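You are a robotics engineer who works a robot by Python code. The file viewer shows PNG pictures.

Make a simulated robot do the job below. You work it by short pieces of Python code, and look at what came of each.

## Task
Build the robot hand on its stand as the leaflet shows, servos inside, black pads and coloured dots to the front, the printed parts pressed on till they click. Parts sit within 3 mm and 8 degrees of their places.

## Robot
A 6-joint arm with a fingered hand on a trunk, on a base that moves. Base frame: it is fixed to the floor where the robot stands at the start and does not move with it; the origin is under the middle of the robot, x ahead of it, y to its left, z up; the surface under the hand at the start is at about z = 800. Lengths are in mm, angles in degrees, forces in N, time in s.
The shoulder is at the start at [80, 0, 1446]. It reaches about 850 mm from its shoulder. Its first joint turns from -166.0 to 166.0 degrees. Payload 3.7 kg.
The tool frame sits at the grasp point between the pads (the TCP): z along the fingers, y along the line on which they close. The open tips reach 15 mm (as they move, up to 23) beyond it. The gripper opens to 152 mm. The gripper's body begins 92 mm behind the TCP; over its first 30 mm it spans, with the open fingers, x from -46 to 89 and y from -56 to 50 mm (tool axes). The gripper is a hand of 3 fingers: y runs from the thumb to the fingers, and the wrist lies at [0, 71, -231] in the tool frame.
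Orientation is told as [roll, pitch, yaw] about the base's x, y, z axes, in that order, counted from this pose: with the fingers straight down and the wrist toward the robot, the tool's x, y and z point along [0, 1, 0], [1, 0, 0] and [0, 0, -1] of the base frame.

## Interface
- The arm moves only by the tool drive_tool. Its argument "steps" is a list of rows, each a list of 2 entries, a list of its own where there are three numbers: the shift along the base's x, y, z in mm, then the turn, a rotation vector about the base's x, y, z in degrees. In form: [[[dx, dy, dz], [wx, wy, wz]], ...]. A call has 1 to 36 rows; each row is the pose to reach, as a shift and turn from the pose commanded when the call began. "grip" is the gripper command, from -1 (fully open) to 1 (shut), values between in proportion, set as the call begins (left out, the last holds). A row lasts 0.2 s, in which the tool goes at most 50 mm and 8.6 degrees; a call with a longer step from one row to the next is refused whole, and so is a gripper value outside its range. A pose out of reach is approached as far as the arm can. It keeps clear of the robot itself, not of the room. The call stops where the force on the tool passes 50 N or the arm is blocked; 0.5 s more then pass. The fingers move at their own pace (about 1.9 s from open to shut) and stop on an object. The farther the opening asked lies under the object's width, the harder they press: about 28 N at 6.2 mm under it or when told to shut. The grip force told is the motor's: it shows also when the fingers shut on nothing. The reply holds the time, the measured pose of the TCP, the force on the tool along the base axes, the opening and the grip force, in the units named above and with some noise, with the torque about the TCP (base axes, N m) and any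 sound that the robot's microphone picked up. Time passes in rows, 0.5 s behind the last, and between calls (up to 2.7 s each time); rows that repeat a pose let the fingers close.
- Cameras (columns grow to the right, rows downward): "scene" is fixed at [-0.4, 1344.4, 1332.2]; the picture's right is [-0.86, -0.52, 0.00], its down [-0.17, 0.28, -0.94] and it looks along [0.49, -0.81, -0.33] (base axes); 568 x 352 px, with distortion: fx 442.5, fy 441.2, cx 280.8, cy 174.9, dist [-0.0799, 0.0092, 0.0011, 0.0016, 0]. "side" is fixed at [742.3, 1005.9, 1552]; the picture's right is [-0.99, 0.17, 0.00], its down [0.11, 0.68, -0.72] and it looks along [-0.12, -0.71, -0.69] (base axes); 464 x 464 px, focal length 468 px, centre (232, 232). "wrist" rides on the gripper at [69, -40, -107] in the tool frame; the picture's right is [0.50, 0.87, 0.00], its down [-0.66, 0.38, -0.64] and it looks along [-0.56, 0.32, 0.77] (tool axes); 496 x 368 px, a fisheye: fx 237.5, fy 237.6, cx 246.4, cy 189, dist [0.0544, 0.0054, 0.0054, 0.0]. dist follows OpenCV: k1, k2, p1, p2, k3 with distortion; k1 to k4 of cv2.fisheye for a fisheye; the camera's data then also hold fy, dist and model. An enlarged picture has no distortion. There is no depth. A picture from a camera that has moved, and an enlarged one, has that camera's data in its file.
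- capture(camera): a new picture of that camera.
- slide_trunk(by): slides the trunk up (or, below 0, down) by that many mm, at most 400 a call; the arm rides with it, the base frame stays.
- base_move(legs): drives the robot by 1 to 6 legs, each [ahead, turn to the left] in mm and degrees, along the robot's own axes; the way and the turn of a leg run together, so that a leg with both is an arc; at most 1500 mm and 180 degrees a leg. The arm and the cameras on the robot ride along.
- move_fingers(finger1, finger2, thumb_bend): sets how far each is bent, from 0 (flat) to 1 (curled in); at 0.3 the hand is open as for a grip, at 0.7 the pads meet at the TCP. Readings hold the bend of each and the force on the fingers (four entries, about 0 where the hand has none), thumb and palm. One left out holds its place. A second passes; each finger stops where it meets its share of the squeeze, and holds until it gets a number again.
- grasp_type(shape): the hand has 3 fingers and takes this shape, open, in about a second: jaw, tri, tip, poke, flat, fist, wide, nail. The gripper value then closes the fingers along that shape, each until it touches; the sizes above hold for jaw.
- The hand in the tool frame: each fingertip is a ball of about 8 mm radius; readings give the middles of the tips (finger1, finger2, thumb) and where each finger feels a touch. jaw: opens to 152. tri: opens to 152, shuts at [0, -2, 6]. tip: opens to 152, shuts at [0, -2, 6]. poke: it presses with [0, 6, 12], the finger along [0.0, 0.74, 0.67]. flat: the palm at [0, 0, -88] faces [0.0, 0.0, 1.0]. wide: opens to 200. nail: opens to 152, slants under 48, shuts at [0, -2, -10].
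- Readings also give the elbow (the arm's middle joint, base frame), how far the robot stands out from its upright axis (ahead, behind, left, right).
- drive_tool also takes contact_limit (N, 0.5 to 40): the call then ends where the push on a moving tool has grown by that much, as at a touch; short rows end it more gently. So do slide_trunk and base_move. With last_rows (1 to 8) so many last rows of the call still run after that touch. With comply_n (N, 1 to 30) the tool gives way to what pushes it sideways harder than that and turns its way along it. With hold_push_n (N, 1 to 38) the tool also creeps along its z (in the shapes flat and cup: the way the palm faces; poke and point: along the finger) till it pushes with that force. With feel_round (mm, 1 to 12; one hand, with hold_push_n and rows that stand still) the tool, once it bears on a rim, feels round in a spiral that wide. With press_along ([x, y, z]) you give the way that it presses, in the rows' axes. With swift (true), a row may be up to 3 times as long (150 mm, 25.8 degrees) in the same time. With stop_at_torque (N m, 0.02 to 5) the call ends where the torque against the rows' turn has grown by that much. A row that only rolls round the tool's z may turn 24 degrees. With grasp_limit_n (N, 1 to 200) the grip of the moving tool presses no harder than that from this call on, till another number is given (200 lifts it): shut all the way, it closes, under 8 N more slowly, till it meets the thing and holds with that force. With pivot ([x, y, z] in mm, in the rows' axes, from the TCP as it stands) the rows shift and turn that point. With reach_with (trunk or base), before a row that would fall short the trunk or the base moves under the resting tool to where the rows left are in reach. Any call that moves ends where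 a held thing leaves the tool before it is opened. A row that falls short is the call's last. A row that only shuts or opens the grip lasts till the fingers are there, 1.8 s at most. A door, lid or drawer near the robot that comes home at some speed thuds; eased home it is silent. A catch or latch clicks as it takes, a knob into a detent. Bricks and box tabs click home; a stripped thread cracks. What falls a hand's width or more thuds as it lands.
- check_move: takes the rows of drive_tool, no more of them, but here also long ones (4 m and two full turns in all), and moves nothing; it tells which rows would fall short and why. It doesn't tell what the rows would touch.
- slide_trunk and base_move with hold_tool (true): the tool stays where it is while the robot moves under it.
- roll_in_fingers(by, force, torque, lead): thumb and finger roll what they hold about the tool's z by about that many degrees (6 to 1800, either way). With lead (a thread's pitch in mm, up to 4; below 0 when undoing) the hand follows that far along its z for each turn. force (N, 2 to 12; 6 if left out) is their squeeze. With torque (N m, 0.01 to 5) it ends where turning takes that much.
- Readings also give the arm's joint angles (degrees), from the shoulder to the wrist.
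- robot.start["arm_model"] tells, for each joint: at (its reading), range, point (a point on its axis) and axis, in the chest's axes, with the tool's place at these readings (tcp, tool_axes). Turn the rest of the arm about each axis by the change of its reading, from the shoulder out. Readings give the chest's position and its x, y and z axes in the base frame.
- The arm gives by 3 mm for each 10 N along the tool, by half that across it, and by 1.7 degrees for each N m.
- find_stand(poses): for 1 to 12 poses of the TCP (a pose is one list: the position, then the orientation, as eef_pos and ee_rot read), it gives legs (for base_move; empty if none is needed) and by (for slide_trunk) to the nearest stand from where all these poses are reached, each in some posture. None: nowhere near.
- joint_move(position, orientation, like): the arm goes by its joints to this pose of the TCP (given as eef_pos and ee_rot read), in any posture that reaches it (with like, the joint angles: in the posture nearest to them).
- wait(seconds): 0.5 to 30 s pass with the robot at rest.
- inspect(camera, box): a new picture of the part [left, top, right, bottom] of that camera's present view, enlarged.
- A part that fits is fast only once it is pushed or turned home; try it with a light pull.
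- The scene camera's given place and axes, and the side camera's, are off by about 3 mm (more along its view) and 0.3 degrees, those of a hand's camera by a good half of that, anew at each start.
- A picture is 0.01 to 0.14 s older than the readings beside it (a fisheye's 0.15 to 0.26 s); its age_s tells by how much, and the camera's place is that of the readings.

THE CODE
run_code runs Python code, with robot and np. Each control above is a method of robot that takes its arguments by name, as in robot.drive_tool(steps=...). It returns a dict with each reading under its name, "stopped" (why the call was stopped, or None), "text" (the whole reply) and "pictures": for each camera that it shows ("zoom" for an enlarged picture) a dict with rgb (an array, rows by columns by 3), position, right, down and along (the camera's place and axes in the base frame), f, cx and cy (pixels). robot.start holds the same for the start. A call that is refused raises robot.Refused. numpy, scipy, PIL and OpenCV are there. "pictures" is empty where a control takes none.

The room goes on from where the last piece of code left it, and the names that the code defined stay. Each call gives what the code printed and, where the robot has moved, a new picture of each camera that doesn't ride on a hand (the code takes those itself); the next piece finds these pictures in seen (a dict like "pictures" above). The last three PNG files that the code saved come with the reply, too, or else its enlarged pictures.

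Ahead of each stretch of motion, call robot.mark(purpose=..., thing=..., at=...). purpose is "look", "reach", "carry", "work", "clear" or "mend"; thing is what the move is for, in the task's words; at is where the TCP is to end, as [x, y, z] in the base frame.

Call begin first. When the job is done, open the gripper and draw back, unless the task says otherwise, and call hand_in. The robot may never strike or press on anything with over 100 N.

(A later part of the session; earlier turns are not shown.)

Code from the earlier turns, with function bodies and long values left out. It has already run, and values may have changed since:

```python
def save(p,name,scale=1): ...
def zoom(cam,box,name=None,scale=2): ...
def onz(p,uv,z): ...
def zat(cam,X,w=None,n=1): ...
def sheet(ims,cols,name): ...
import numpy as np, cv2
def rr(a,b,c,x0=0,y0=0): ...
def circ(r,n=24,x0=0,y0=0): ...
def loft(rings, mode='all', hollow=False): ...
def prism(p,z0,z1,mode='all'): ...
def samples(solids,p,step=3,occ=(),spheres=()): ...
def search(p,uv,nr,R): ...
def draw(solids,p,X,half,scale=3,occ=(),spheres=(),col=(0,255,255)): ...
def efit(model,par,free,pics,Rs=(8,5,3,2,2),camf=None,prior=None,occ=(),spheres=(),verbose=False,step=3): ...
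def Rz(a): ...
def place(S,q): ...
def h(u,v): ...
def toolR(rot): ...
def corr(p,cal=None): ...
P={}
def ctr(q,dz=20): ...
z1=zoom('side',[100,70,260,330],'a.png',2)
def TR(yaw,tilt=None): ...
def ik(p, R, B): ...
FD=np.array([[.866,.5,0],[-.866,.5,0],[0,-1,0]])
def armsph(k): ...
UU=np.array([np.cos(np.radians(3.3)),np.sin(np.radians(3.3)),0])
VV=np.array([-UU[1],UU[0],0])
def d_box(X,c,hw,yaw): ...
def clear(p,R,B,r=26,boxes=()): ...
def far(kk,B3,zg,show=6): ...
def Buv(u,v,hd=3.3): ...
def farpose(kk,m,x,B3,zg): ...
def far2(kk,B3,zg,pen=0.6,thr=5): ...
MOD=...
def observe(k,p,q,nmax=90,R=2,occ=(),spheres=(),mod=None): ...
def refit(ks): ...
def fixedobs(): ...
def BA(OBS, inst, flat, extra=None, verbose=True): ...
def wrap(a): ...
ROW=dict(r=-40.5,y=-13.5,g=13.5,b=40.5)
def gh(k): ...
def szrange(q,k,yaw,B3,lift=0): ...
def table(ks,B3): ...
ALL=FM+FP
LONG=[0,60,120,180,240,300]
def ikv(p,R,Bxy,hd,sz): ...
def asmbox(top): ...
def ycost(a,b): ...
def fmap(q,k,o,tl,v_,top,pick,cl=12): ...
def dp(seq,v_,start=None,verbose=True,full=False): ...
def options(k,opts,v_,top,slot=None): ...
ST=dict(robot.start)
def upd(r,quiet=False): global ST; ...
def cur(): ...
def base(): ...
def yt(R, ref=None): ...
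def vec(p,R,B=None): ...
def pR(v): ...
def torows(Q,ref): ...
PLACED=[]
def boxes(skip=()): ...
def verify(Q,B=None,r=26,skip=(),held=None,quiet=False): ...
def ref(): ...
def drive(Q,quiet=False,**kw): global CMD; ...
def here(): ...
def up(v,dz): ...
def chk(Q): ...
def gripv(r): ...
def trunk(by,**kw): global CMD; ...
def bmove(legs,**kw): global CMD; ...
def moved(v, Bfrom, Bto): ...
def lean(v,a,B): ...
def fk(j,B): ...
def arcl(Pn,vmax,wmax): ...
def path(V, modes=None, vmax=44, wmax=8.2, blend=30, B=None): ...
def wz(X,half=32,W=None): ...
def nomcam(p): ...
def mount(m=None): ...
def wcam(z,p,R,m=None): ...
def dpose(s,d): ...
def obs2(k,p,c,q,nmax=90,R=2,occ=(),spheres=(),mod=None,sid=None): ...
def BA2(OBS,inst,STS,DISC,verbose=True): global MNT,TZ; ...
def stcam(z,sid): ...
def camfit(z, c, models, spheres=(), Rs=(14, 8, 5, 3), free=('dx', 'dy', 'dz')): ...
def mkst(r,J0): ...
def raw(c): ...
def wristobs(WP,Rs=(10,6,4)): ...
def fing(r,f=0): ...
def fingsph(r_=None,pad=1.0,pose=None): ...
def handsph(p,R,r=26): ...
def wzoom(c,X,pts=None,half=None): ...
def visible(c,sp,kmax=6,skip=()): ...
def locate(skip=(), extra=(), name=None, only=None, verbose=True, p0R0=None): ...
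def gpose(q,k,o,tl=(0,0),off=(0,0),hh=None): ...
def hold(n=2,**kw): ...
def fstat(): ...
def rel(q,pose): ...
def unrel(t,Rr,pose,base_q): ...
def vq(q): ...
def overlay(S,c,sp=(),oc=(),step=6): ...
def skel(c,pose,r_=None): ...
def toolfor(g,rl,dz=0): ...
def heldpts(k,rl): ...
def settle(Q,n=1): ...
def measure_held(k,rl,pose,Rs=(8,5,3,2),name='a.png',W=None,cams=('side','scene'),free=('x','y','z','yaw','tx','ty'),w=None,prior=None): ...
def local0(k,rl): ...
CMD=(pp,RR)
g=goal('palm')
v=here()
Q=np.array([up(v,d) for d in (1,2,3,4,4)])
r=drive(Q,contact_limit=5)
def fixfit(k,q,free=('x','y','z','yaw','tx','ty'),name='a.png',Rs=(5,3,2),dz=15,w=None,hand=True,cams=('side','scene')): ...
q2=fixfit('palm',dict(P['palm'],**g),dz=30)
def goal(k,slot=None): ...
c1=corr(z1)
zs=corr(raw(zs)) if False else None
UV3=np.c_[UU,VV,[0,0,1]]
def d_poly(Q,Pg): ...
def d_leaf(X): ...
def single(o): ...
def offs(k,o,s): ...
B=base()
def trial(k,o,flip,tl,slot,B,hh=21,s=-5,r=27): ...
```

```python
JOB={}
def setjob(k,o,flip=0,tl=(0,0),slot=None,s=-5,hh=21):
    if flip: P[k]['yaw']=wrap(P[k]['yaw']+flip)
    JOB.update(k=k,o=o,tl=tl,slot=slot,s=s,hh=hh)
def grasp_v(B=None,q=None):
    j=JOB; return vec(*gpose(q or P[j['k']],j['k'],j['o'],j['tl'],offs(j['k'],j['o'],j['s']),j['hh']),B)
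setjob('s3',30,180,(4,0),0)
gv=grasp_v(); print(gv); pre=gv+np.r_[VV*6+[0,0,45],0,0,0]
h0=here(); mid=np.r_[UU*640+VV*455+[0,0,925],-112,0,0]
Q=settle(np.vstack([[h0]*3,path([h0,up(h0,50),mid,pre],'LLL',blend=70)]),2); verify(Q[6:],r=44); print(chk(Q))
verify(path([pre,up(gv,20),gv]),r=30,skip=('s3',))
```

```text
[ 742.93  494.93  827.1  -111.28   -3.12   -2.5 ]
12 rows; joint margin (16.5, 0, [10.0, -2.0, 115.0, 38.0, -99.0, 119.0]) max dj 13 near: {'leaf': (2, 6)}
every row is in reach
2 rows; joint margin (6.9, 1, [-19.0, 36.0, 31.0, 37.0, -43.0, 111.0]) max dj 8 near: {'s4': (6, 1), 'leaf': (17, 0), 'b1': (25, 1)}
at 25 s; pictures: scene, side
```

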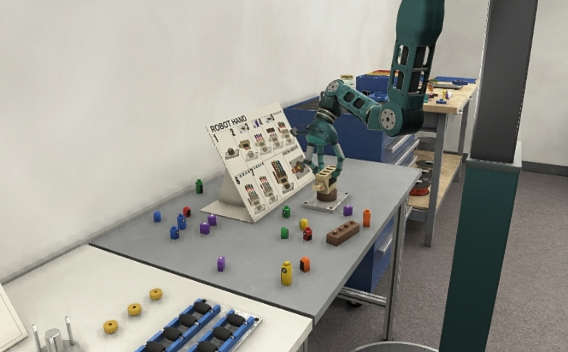

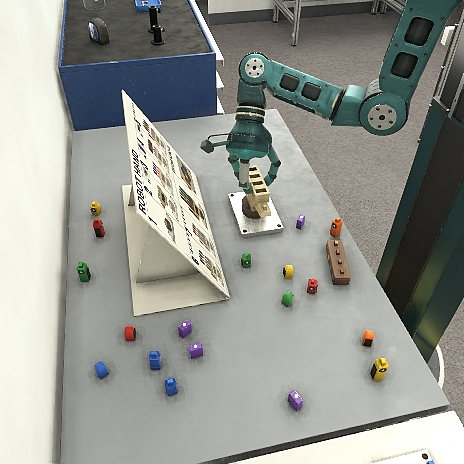

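```python
def UVZ(u,v,z): return UU*u+VV*v+[0,0,z]
def okpath(Q,r,skip=(),held=None,i0=0,i1=None,cl=10,B=None):
    m,w=verify(Q[i0:i1],B,r=r,skip=skip,held=held); t=chk(Q) if B is None else 'every'
    if not t.startswith('every'): print(t)
    return t.startswith('every') and min(d[0] for d in w.values())>=cl
pre=gv+np.r_[VV*8+[0,0,45],0,0,0]; mid=np.r_[UVZ(625,490,925),-112,0,0]
Q=settle(np.vstack([[h0]*3,path([h0,up(h0,55),mid,pre],'LLL',blend=70)]),2)
if okpath(Q,44,i0=5):
    robot.mark(purpose='clear',thing='palm',at=up(h0,55)[:3].round().tolist())
    drive(Q[:3],grip=gripv(44),quiet=True); fstat()
    robot.mark(purpose='reach',thing='servo',at=gv[:3].round().tolist())
    drive(Q[3:]); fstat()
    pp,RR,L=locate(name='a.png'); print('cmd',CMD[0])
```

```text
14 rows; joint margin (9.5, 0, [19.0, -2.0, 116.0, 40.0, -106.0, 114.0]) max dj 12 near: {'leaf': (18, 8)}
tips [[39.8, 21.5, 5.9], [-38.2, 21.9, 5.5], [0.3, -44.8, 5.9]] r [45.2 44.  44.8] ff [0.0, 0.0, 0.1, 0.0, 0.1, 0.0] bend [0.51, 0.51, 0.51] {}
t=29.6 pos=[742.1, 502.7, 875.0] rot=[3.3, -2.0, -111.5] F=[-0.5, 0.6, -0.1] T=[0.0, 0.04, 0.0] w=73.5 gf=0.1 stop=None {'mean force': [-0.4, 0.66, 0.05], "joints allow a turn about the tool's z of": [30.0, -40.0]}
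tips [[39.8, 21.5, 5.9], [-38.2, 21.9, 5.5], [0.3, -44.8, 5.9]] r [45.2 44.  44.8] ff [0.0, 0.0, 0.0, 0.0, 0.0, 0.1] bend [0.51, 0.51, 0.51] {}
locate d [-0.55  0.85 -0.88  0.05 -0.2   0.08] true [741.6 503.6 874.1] b1:0.10 s3:0.09 s4:0.07 b2:0.19
cmd [742.47 502.92 872.1 ]
at 30 s; pictures: scene, side, a.png
```

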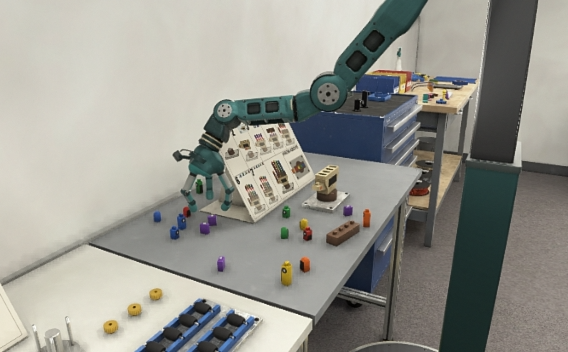

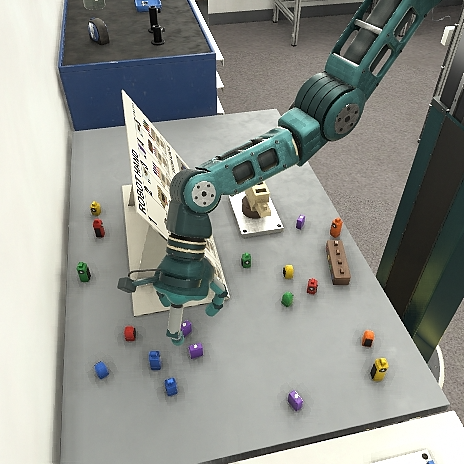

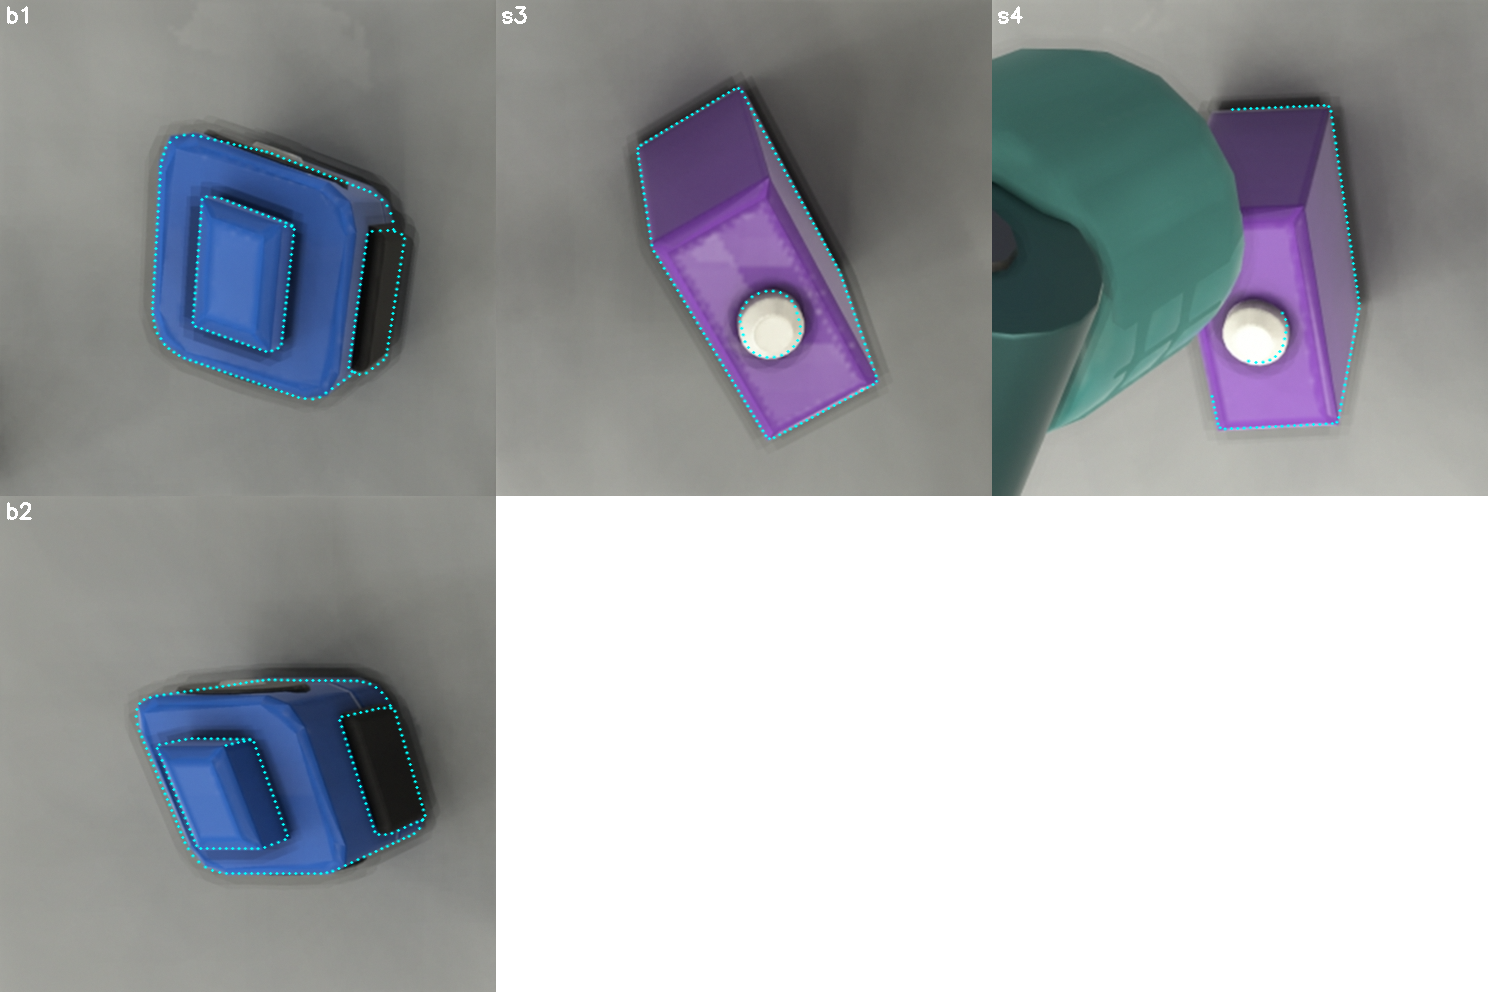

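```python
CMD=(pp,RR); JOB['hh']=19.5; gv=grasp_v()
Q=settle(path([here(),up(gv,22),gv],vmax=16),1)
if okpath(Q,28,skip=('s3',),cl=3):
    drive(Q,grip=gripv(27)); fstat(); print(gv)
    hold(1,grip=1,grasp_limit_n=12); fstat()
    upd(robot.wait(seconds=0.5)); fstat()
    pp,RR,L=locate(skip=('s3',)); print('cmd',CMD[0]); save(L['W'],'b.png',2)
    q,ps=measure_held('s3',rel(P['s3'],(pp,RR)),(pp,RR),Rs=(20,12,8,4,2),W=L['W'],w=50); print(vq(q),'was',vq(P['s3']))
```

```text
7 rows; joint margin (5.7, 5, [-19.0, 37.0, 29.0, 37.0, -42.0, 110.0]) max dj 6 near: {'s4': (5, 5), 'leaf': (18, 3), 'b1': (25, 6)}
t=31.5 pos=[742.4, 494.5, 824.2] rot=[3.3, -2.0, -111.1] F=[0.4, -0.5, 0.0] T=[-0.03, 0.0, 0.0] w=37.9 gf=0.1 stop=None {"joints allow a turn about the tool's z of": [30.0, 0.0]}
tips [[23.4, 13.0, 6.9], [-24.1, 14.6, 7.0], [0.0, -27.0, 6.6]] r [26.8 28.2 27. ] ff [0.1, 0.0, 0.0, 0.0, 0.1, 0.0] bend [0.6, 0.59, 0.6] {}
[ 742.93  494.93  825.6  -111.28   -3.12   -2.5 ]
t=33.0 pos=[742.5, 494.6, 824.1] rot=[3.2, -2.0, -111.1] F=[0.6, 0.1, 0.7] T=[0.0, -0.02, 0.01] w=12.1 gf=12.4 stop=None {'mean force': [0.02, -0.1, 0.21], 'touch': [[7.2, 7.4, 5.0], [-5.0, 7.3, 6.3], [-0.4, -5.3, 4.7]], "joints allow a turn about the tool's z of": [30.0, 0.0]}
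tips [[12.9, 7.7, 5.3], [-11.0, 7.7, 5.7], [0.3, -11.5, 4.7]] r [15.  13.4 11.5] ff [7.3, 5.6, 0.0, 0.0, 4.9, 0.1] bend [0.67, 0.68, 0.67] {'touch': [[7.2, 7.4, 5.0], [-5.0, 7.3, 6.3], [-0.4, -5.3, 4.7]]}
t=33.5 pos=[742.3, 494.5, 824.1] rot=[3.2, -2.0, -111.1] F=[0.0, -0.9, 0.5] T=[0.02, 0.0, 0.0] w=12.1 gf=11.4 stop=None {'mean force': [-0.12, 0.19, -0.24], 'touch': [[7.0, 7.9, 5.6], [-4.9, 6.6, 6.1], [-1.4, -4.7, 4.7]]}
tips [[12.3, 6.8, 6.3], [-11.0, 6.2, 5.1], [-0.5, -10.8, 4.9]] r [14.1 12.6 10.8] ff [10.6, 8.4, 0.0, 0.1, 7.7, 0.0] bend [0.67, 0.68, 0.67] {'touch': [[7.0, 7.9, 5.6], [-4.9, 6.6, 6.1], [-1.4, -4.7, 4.7]]}
locate d [0.83 1.15 0.1  0.03 0.21 0.03] true [743.1 495.6 824.2] b1:0.08 b2:0.09
cmd [742.93 494.93 825.6 ]
x=748.0 y=491.6 z=800.4 yaw=-120.9 tx=0.4 ty=-3.0 q=[  0.     0.89 216.  ] was x=746.3 y=490.7 z=800.1 yaw=-141.3 tx=0.0 ty=0.0 q=[  0.32   0.77 194.  ]
at 33 s; pictures: scene, side, b.png, a.png
```

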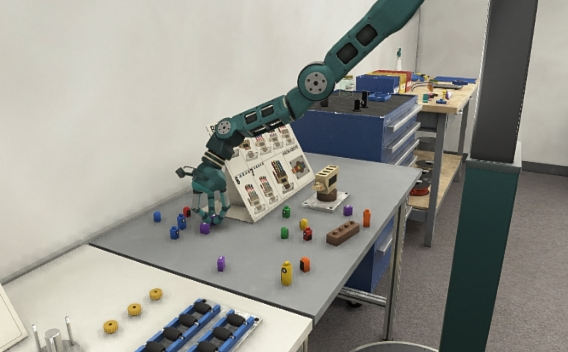

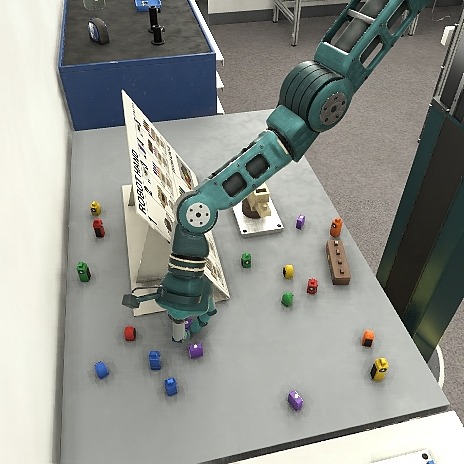

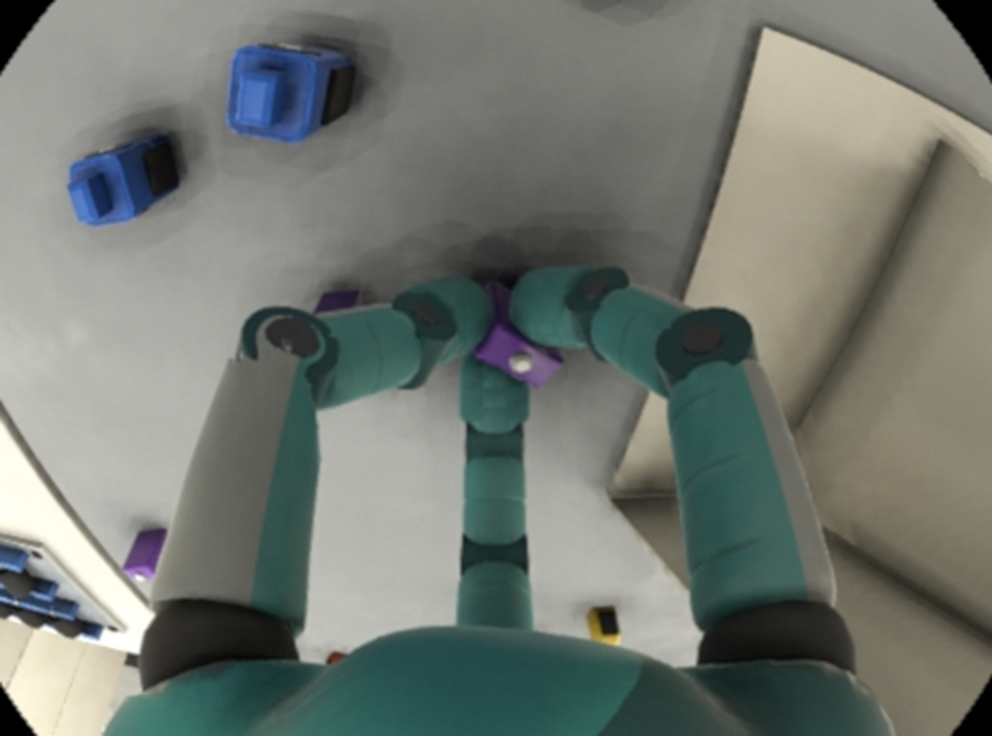

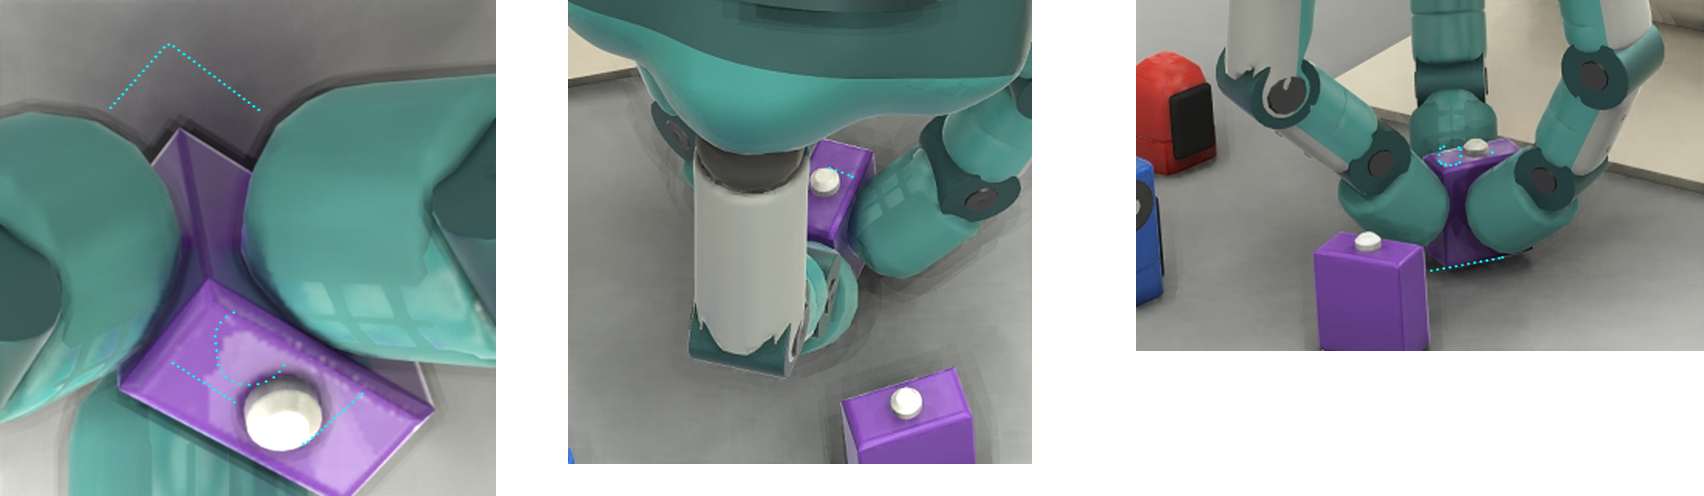

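```python
def m_servo(q):
    a,b,H=q['a'],q['b'],q['h']; e=0.7
    return place([loft([(rr(a,b,.3),0),(rr(a,b,.3),H-e),(rr(a-2*e,b-2*e,.1),H)],'sil'),prism(circ(q['kr'],12),H,H+q['kh'],'sil')],q)
for k in ('s1','s2','s3','s4'): MOD[k]=m_servo; P[k].update(kr=2.9)
def multi(k,q0,ps,sp,oc=(),dy=(-10,0,10),dxy=((0,0),),Rs=(14,8,4,2),free=('x','y','z','yaw','tx','ty'),prior=None):
    best=None
    for a in dy:
        for d in dxy:
            q=efit(MOD[k],dict(q0,yaw=q0['yaw']+a,x=q0['x']+d[0],y=q0['y']+d[1]),list(free),ps,Rs=Rs,spheres=sp,occ=oc,prior=prior)
            sc=0
            for c in ps:
                A,B_,T,uv,nr=samples(MOD[k](q),c,3,oc,sp)
                if len(A): m,w=search(c,uv,nr,2); sc+=np.sum(w*(np.linalg.norm(m-uv,axis=1)<1.2))-0.3*len(w)
            if best is None or sc>best[0]: best=(sc,q)
    return best[1]
def fingsph(r_=None,pad=1.0,pose=None):
    r_=r_ or ST; p,R=pose or (np.array(r_['eef_pos']),toolR(r_['ee_rot'])); out=[]
    for f,(d,t) in enumerate(zip(FD,np.array(r_['fingertips']))):
        F=fing(t@d,f); F[3,1]=t[2]; u=F[2]-F[3]; u/=np.linalg.norm(u); F[3]+=u*3.5+np.array([-u[1],u[0]])*1.2
        for i in range(3):
            for s in np.linspace(0,1,8)[(i>0):]:
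                a=F[i]*(1-s)+F[i+1]*s; out.append((p+R@(d*a[0]+[0,0,a[1]]),(12.5 if i<2 else 10.3)+pad*.7))
    out+=[(p+R@[0,0,-126],48),(p+R@[0,25,-175],36),(p+R@[0,70,-230],38)]
    return out
sp=fingsph(ST,1,(pp,RR)); X=pp+RR@[1,6.8,6]
q0=dict(P['s3'],x=X[0],y=X[1],z=801.5,yaw=-111,tx=0,ty=0)
ps=[wcam(wzoom(wcam(L['W'],pp,RR),None,m_servo(q0)),pp,RR)]+ps[1:]
oc=m_servo(P['s4'])
q=multi('s3',q0,ps,sp,oc,Rs=(25,14,8,4,2)); print(vq(q)); print(rel(q,(pp,RR)))
sheet([overlay(m_servo(q),a,sp,oc) for a in ps],3,'a.png')
```

```text
x=741.5 y=488.8 z=802.1 yaw=-116.4 tx=1.2 ty=0.5 q=[  0.19   0.71 434.  ]
(array([-0.27,  6.15, 22.34]), array([[-0.1 ,  0.99,  0.07],
       [ 0.99,  0.09,  0.05],
       [ 0.05,  0.07, -1.  ]]))
at 33 s; pictures: a.png
```

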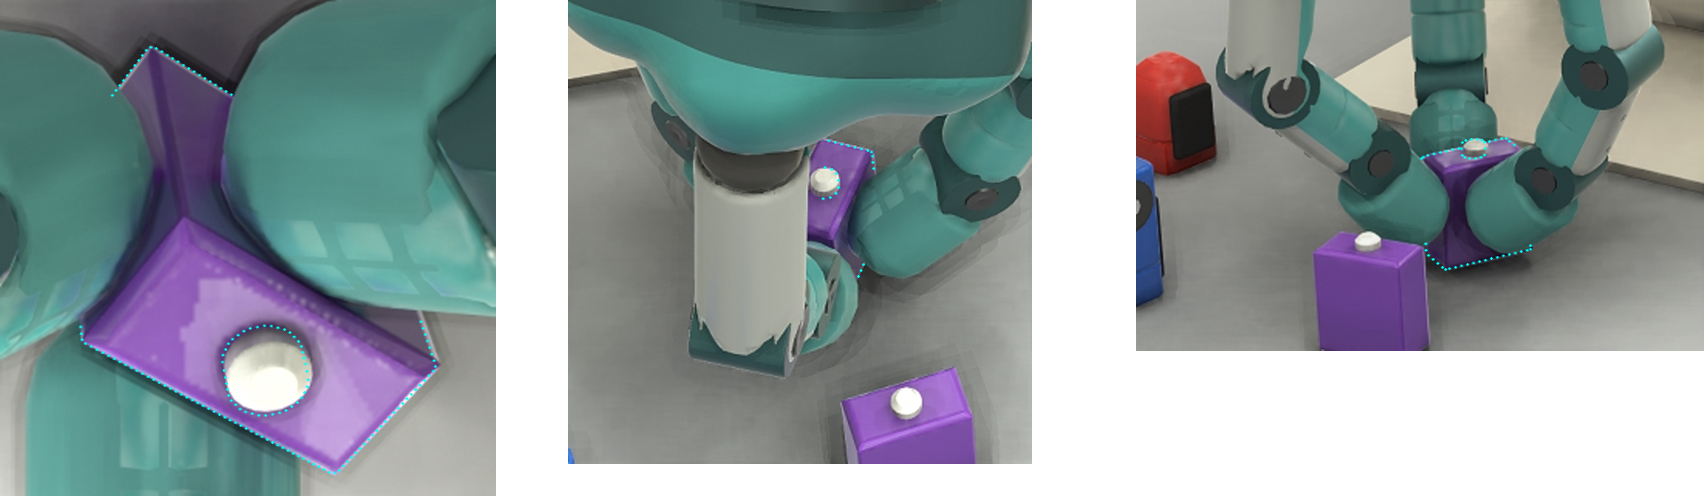

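```python
REL=rel(q,(pp,RR)); CMD=(pp,RR); g=goal('s3',0)
tv=vec(*toolfor(g,REL,14+5)); print(tv, ik(*pR(tv),base())['j'])
h0=here(); mid=np.r_[UVZ(630,490,930),-125,0,0]
Q=settle(path([h0,h0+np.r_[VV*8+[0,0,55],0,0,0],mid,up(tv,25),tv],'LLLL',blend=50),2)
if okpath(Q,16,skip=('s3',),held=heldpts('s3',REL),i0=1,cl=4):
    robot.mark(purpose='carry',thing='servo',at=toolfor(g,REL,8)[0].round().tolist())
    drive(Q); fstat()
    pp,RR,L=locate(skip=('s3',),extra=local0('s3',REL),name='b.png'); print('cmd',CMD[0])
    q,ps=measure_held('s3',REL,(pp,RR),Rs=(14,8,4,2),W=L['W'],w=50); print(vq(q),'goal',vq(g)); print(rel(q,(pp,RR))[0],REL[0])
```

```text
[ 551.91  219.01  931.36 -171.53   -4.23    2.39] [ 13.46 -13.79 124.3    8.29 -74.22 160.74]
15 rows; joint margin (4.4, 6, [-18.0, -5.0, 118.0, 7.0, -76.0, 168.0]) max dj 15 near: {'h_palm': (5, 12), 'palm': (12, 12), 'leaf': (19, 1), 'h_ledge': (21, 14), 'ledge': (27, 12)}
t=37.1 pos=[549.6, 218.9, 931.1] rot=[4.3, -3.0, -171.5] F=[0.6, -0.8, 0.0] T=[-0.02, 0.02, 0.0] w=11.6 gf=8.3 stop=None {'mean force': [0.26, 0.25, -0.06], 'touch': [[6.0, 7.8, 4.5], [-6.3, 7.3, 4.7], [-0.2, -3.7, 4.4]], "joints allow a turn about the tool's z of": [0.0, -70.0]}
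tips [[11.7, 7.3, 4.9], [-10.9, 7.3, 4.6], [-0.5, -10.8, 4.9]] r [13.8 13.1 10.8] ff [9.3, 7.9, 0.0, 0.0, 3.0, 0.0] bend [0.68, 0.68, 0.68] {'touch': [[6.0, 7.8, 4.5], [-6.3, 7.3, 4.7], [-0.2, -3.7, 4.4]]}
locate d [ 0.65  0.5   0.06  0.11  0.21 -0.17] true [550.3 219.4 931.2] palm:0.13 stand:0.19 y3:0.06 o1:0.16 r2:0.19
cmd [551.91 219.01 931.36]
x=542.4 y=216.2 z=909.2 yaw=-173.4 tx=-2.9 ty=-0.4 q=[  0.54   0.6  435.  ] goal x=544.9 y=216.7 z=890.4 yaw=183.1 tx=0.0 ty=0.0 q=0
[ 0.4   7.05 22.46] [-0.27  6.15 22.34]
at 37 s; pictures: scene, side, b.png, a.png
```

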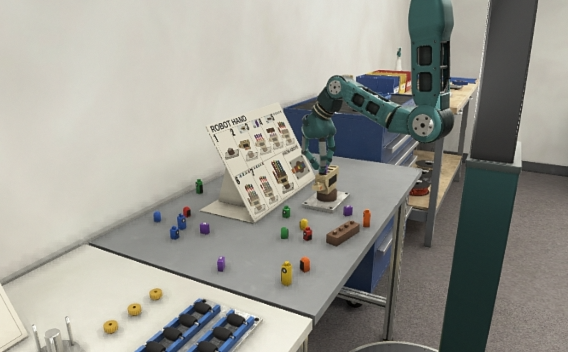

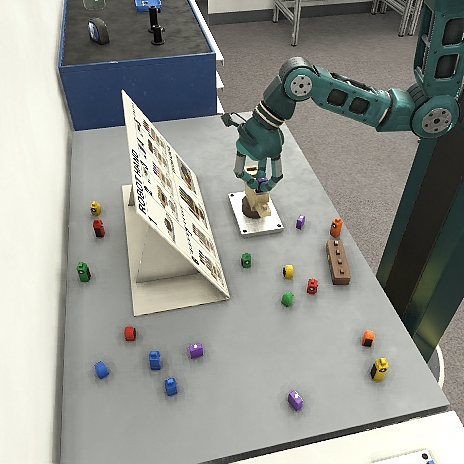

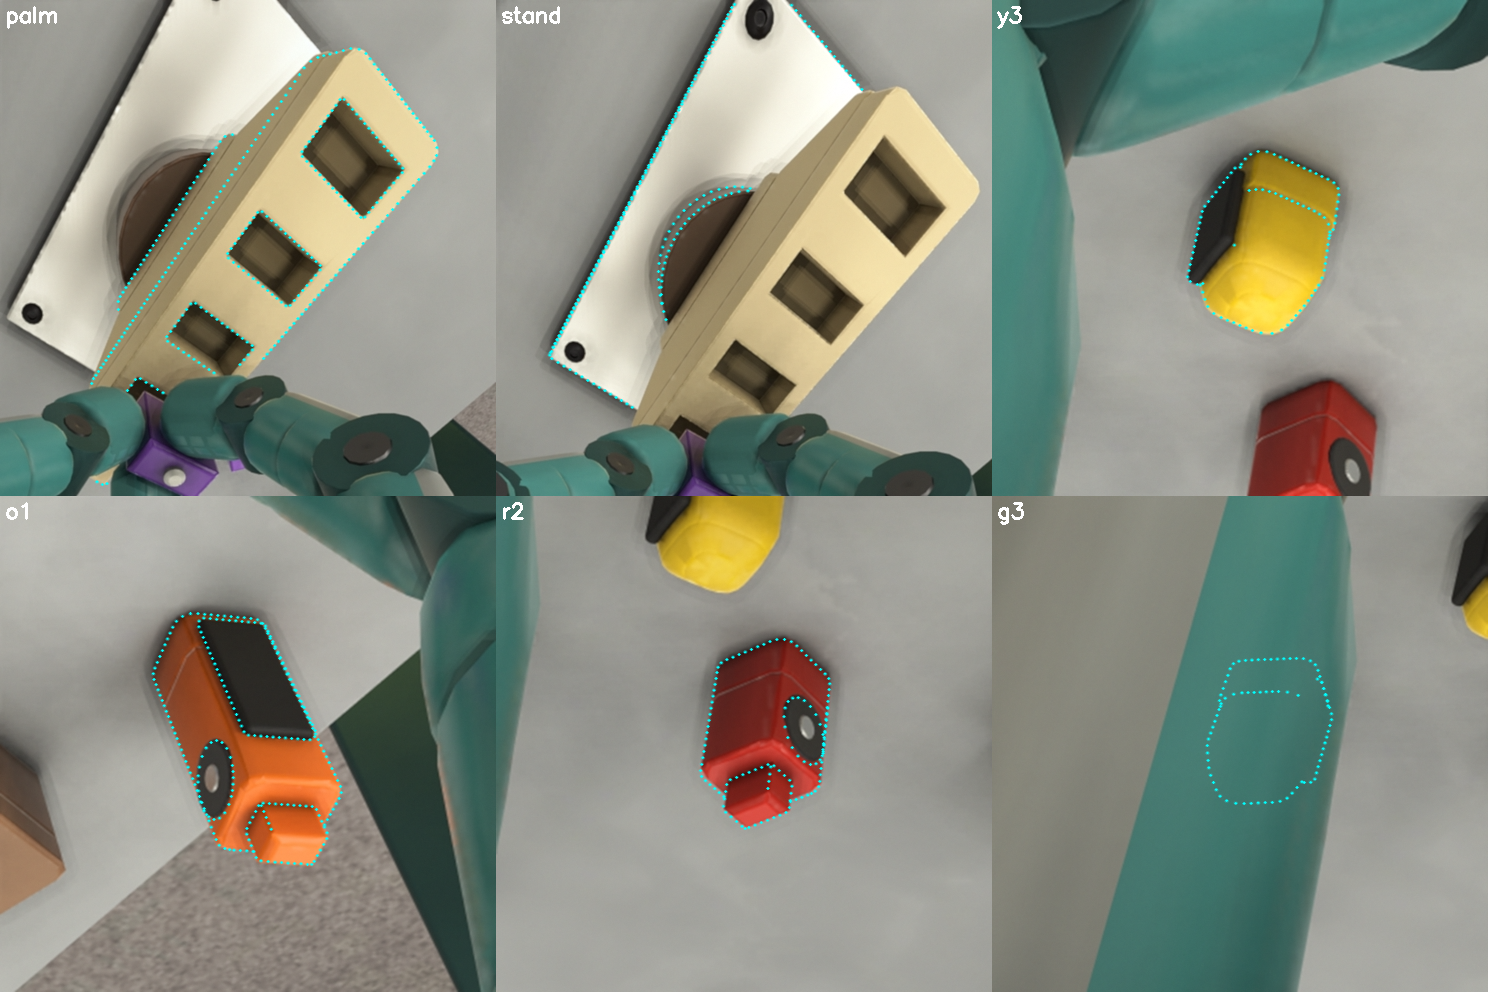

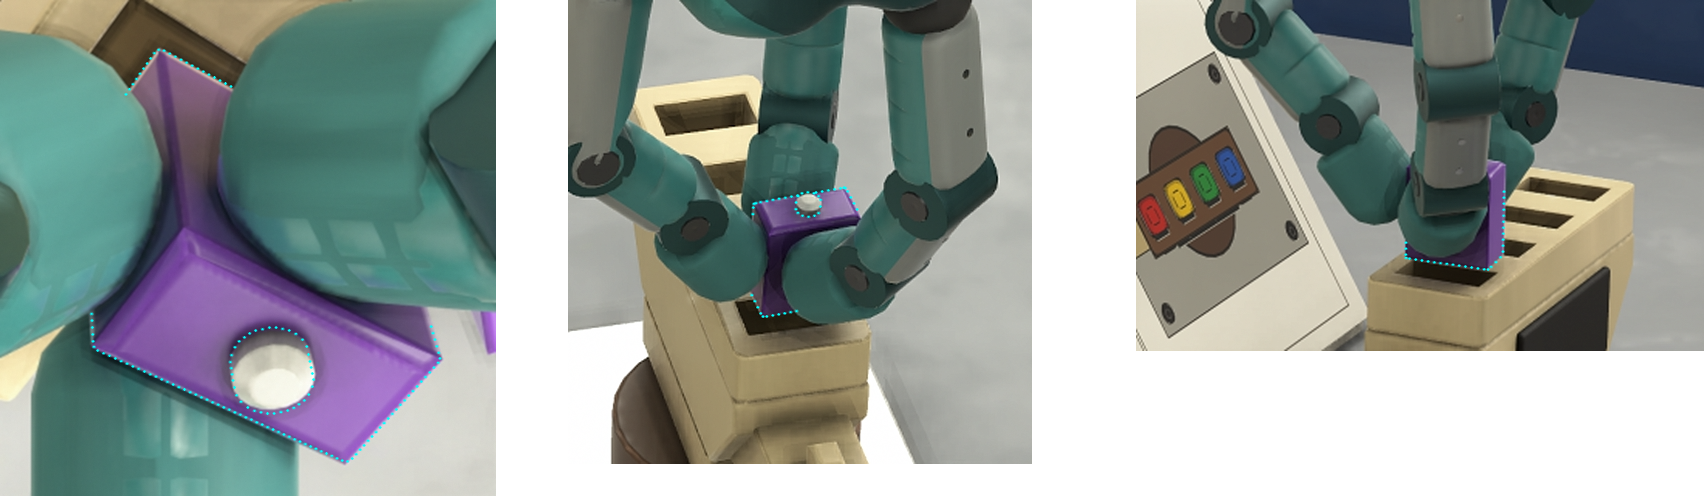

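```python
def look(k,rl,name='a.png',w=50,Rs=(10,6,3,2),locname=None):
    pp,RR,L=locate(skip=(k,),extra=local0(k,rl),name=locname)
    q,ps=measure_held(k,rl,(pp,RR),Rs=Rs,W=L['W'] if L else None,w=w,name=name); return pp,RR,q
def err(q,g): return f"err x={q['x']-g['x']:.1f} y={q['y']-g['y']:.1f} dz={q['z']-g['z']:.1f} yaw={wrap(q['yaw']-g['yaw']):.1f} tilt={q['tx']:.1f},{q['ty']:.1f} q={np.round(q['_q'],2)}"
REL=rel(q,(pp,RR)); CMD=(pp,RR)
tv=vec(*toolfor(g,REL,14+1.5)); Q=settle(path([here(),tv],wmax=3),2); print(chk(Q))
drive(Q); fstat()
pp,RR,q=look('s3',REL); print('cmd',CMD[0]); print(err(q,g))
```

```text
every row is in reach
t=38.6 pos=[554.4, 216.2, 927.9] rot=[1.5, -2.9, -175.2] F=[-0.5, -0.3, 0.2] T=[-0.02, 0.03, -0.01] w=11.7 gf=8.0 stop=None {'mean force': [0.27, 0.03, -0.04], 'touch': [[5.9, 7.1, 4.9], [-5.9, 6.5, 5.0], [-0.4, -4.0, 5.6]], "joints allow a turn about the tool's z of": [0.0, -70.0]}
tips [[11.7, 7.3, 4.9], [-12.1, 6.4, 4.4], [-0.5, -10.8, 4.9]] r [13.8 13.7 10.8] ff [9.9, 8.7, 0.0, 0.0, 2.4, 0.0] bend [0.68, 0.68, 0.68] {'touch': [[5.9, 7.1, 4.9], [-5.9, 6.5, 5.0], [-0.4, -4.0, 5.6]]}
locate d [-0.49  1.81  0.42  0.01  0.35 -0.05] true [553.9 218.  928.3] palm:0.12 stand:0.15 y3:0.09 o1:0.23 bar:0.10 r2:0.20
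cmd [553.04 218.35 927.92]
err x=0.7 y=-0.1 dz=15.8 yaw=-0.6 tilt=-0.2,0.2 q=[  0.39   0.64 437.  ]
at 39 s; pictures: scene, side, a.png
```

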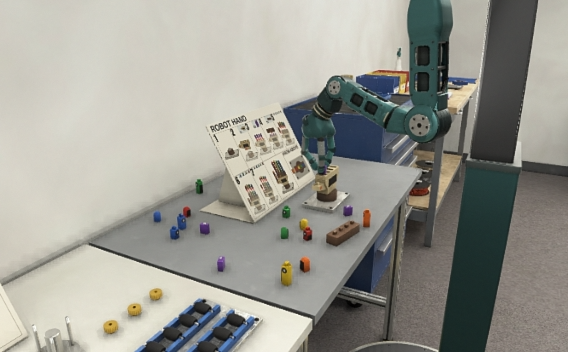

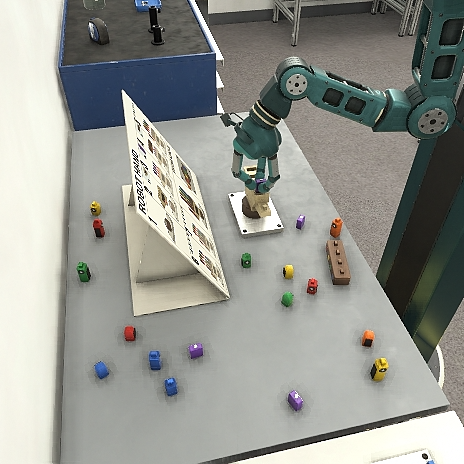

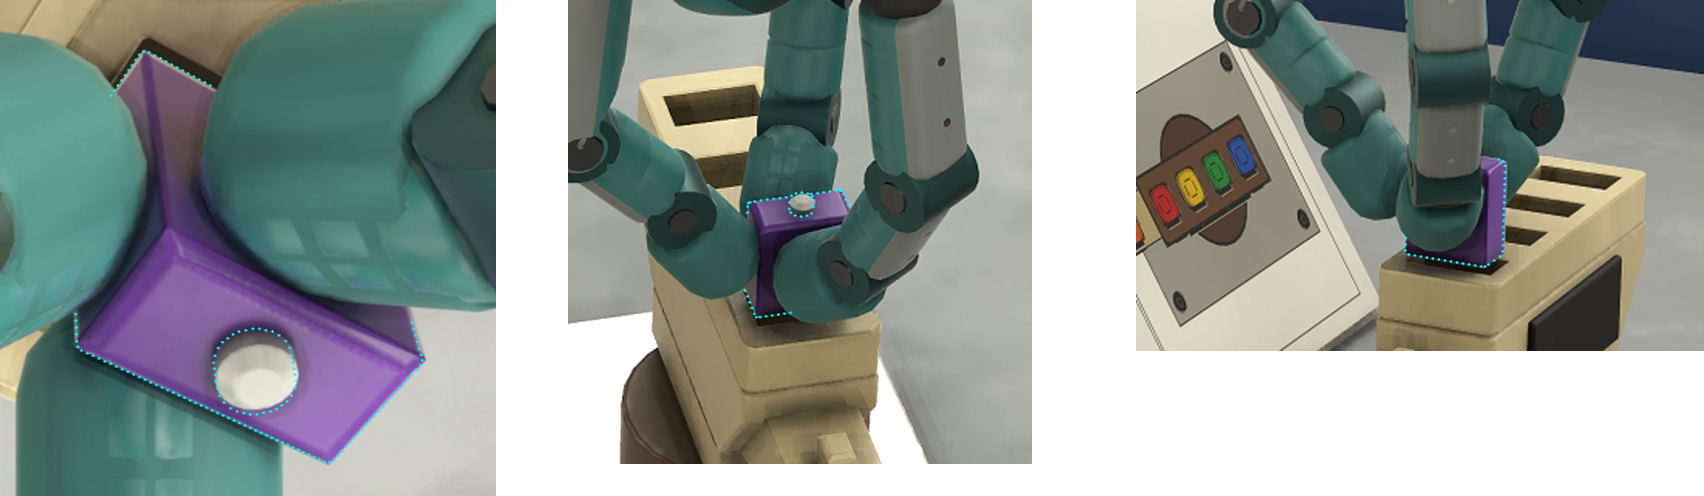

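```python
REL=rel(q,(pp,RR)); CMD=(pp,RR)
tv=vec(*toolfor(g,REL,15)); Q=np.array([tv]+[up(tv,-d) for d in (1.5,3,5,7,8.5,8.5)])
drive(Q,contact_limit=3); fstat()
pp,RR,q=look('s3',REL); print(err(q,g))
```

```text
t=40.5 pos=[553.2, 216.4, 918.5] rot=[1.5, -3.0, -174.7] F=[0.3, -0.4, 0.1] T=[0.0, -0.02, 0.01] w=12.1 gf=8.4 stop=None {'touch': [[6.0, 6.2, 5.8], [-6.3, 7.1, 4.7], [-0.5, -4.4, 4.9]], "joints allow a turn about the tool's z of": [0.0, -70.0]}
tips [[11.7, 7.3, 4.9], [-12.1, 6.4, 4.4], [-0.5, -10.8, 4.9]] r [13.8 13.7 10.8] ff [10.1, 9.2, 0.0, 0.1, 2.6, 0.0] bend [0.68, 0.68, 0.68] {'touch': [[6.0, 6.2, 5.8], [-6.3, 7.1, 4.7], [-0.5, -4.4, 4.9]]}
locate d [-0.41  1.38  0.3   0.06  0.26 -0.04] true [552.8 217.8 918.8] palm:0.10 stand:0.17 y3:0.16 o1:0.29 bar:0.07 r2:0.14
err x=0.1 y=-1.0 dz=6.6 yaw=0.4 tilt=-1.9,-0.6 q=[  0.44   0.67 323.  ]
at 40 s; pictures: scene, side, a.png
```

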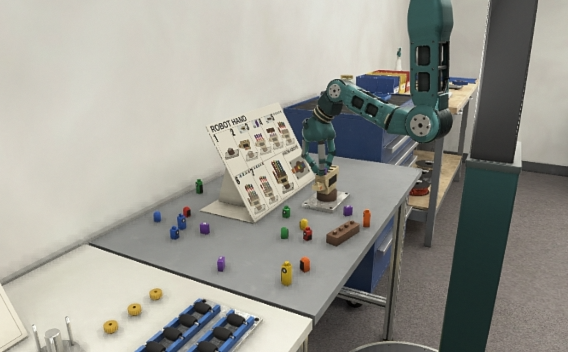

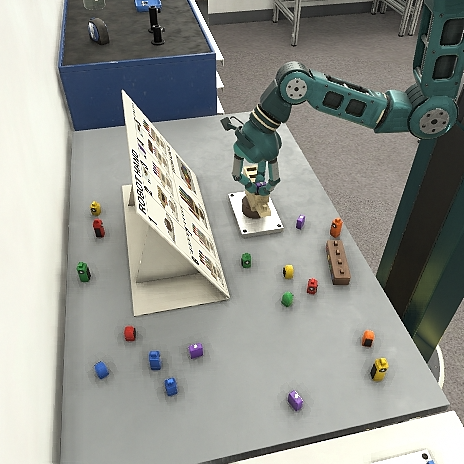

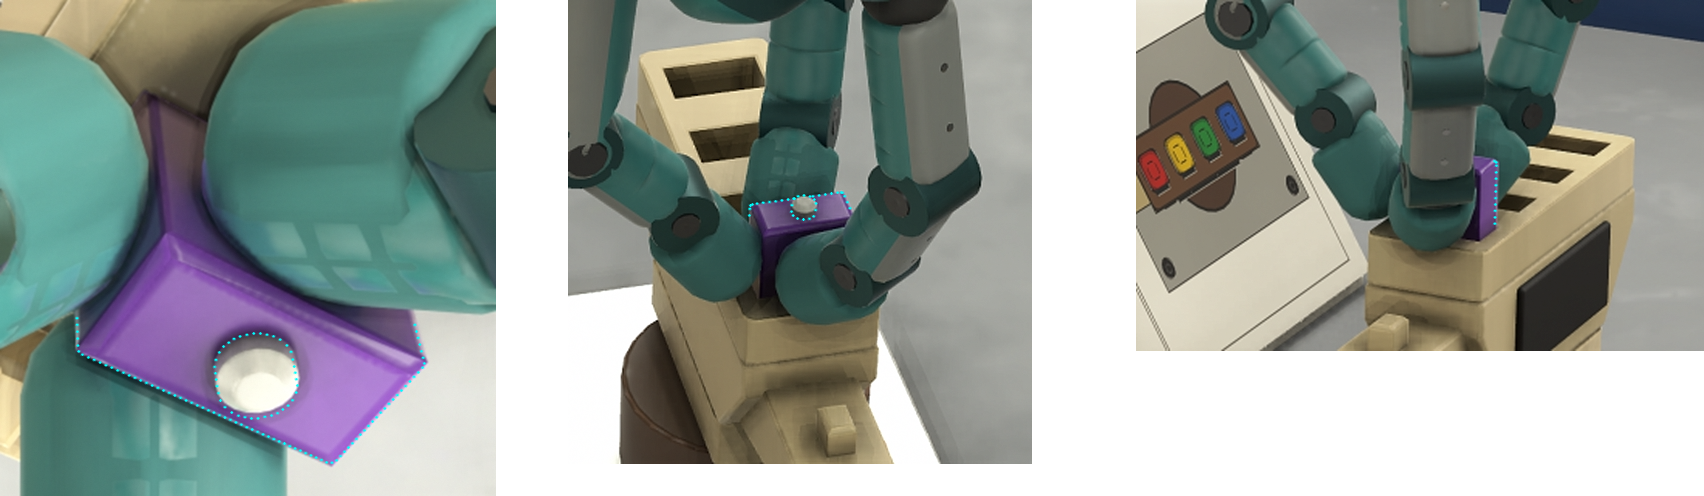

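```python
robot.mark(purpose='clear',thing='servo',at=here()[:3].round().tolist())
hold(2,grip=gripv(25)); fstat()
qf=fixfit('s3',dict(P['s3'],**g),free=('z',),Rs=(8,4,2),w=50,dz=20); print(err(qf,g))
B=base()
def trial(k,o,flip,tl,slot,B,hh=21,s=5,r=27,B2=None):
    q=dict(P[k],yaw=P[k]['yaw']+flip); p,R=gpose(q,k,o,tl,offs(k,o,s),hh); kk,c=clear(p,R,B,r,boxes((k,))); n=min((v,n) for n,v in c.items() if n not in('leaf',))
    p2,R2=gpose(goal(k,slot),k,o,tl,offs(k,o,s),hh); k2,c2=clear(p2+[0,0,20],R2,B2 or B,r)
    return kk['mg'],c['leaf'],n,min(k2['mg'],c2['col']),yt(R)[0],yt(R2)[0]
P['s3'].update(g); 
for k in ('s4','s2','s1'):
    for o in LONG:
        ok=[]
        for sz in (1476,1446,1400,1350,1300):
            t=trial(k,o,0,(0,0),2,(*B[:3],sz))
            if t[0]>4 and t[1]>10 and t[2][0]>5: ok.append((sz,round(t[0]),round(t[2][0]),t[2][1]))
        if ok: print(k,o,'pick yaw %.0f'%t[4],ok,'place',[(round(wrap(183+o+f)),[round(trial(k,o+f,0,(0,0),sl,B)[3]) for sl in (1,2,3)]) for f in (0,180)])
```

```text
t=42.1 pos=[553.3, 216.3, 918.6] rot=[1.5, -3.0, -174.7] F=[-0.4, -0.8, 0.4] T=[-0.01, 0.01, -0.01] w=34.7 gf=0.0 stop=None {'mean force': [0.12, 0.12, 0.24], "joints allow a turn about the tool's z of": [0.0, -70.0]}
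tips [[21.8, 12.8, 6.3], [-21.9, 12.9, 6.1], [0.2, -25.7, 6.2]] r [25.3 25.4 25.7] ff [0.2, 0.0, 0.1, 0.2, 0.1, 0.1] bend [0.61, 0.61, 0.61] {}
err x=0.0 y=0.0 dz=0.9 yaw=0.0 tilt=0.0,0.0 q=[ 0.31  0.74 74.  ]
s4 120 pick yaw 130 [(1350, 13, 22, 'b2'), (1300, 21, 22, 'b2')] place [(-57, [-25, -26, -27]), (123, [23, 24, 25])]
s4 240 pick yaw -110 [(1400, 27, 26, 'b2'), (1350, 41, 26, 'b2'), (1300, 35, 26, 'b2')] place [(63, [-7, -4, -1]), (-117, [6, 3, 1])]
s2 60 pick yaw 174 [(1400, 27, 101, 'y1'), (1350, 36, 101, 'y1'), (1300, 28, 101, 'y1')] place [(-117, [6, 3, 1]), (63, [-7, -4, -1])]
s2 180 pick yaw -66 [(1400, 27, 101, 'y1'), (1350, 36, 101, 'y1'), (1300, 28, 101, 'y1')] place [(3, [-33, -31, -29]), (-177, [15, 21, 26])]
s1 0 pick yaw 52 [(1476, 6, 8, 'palm')] place [(-177, [15, 21, 26]), (3, [-33, -31, -29])]
s1 240 pick yaw -68 [(1476, 5, 8, 'palm')] place [(63, [-7, -4, -1]), (-117, [6, 3, 1])]
at 42 s; pictures: scene, side, a.png
```

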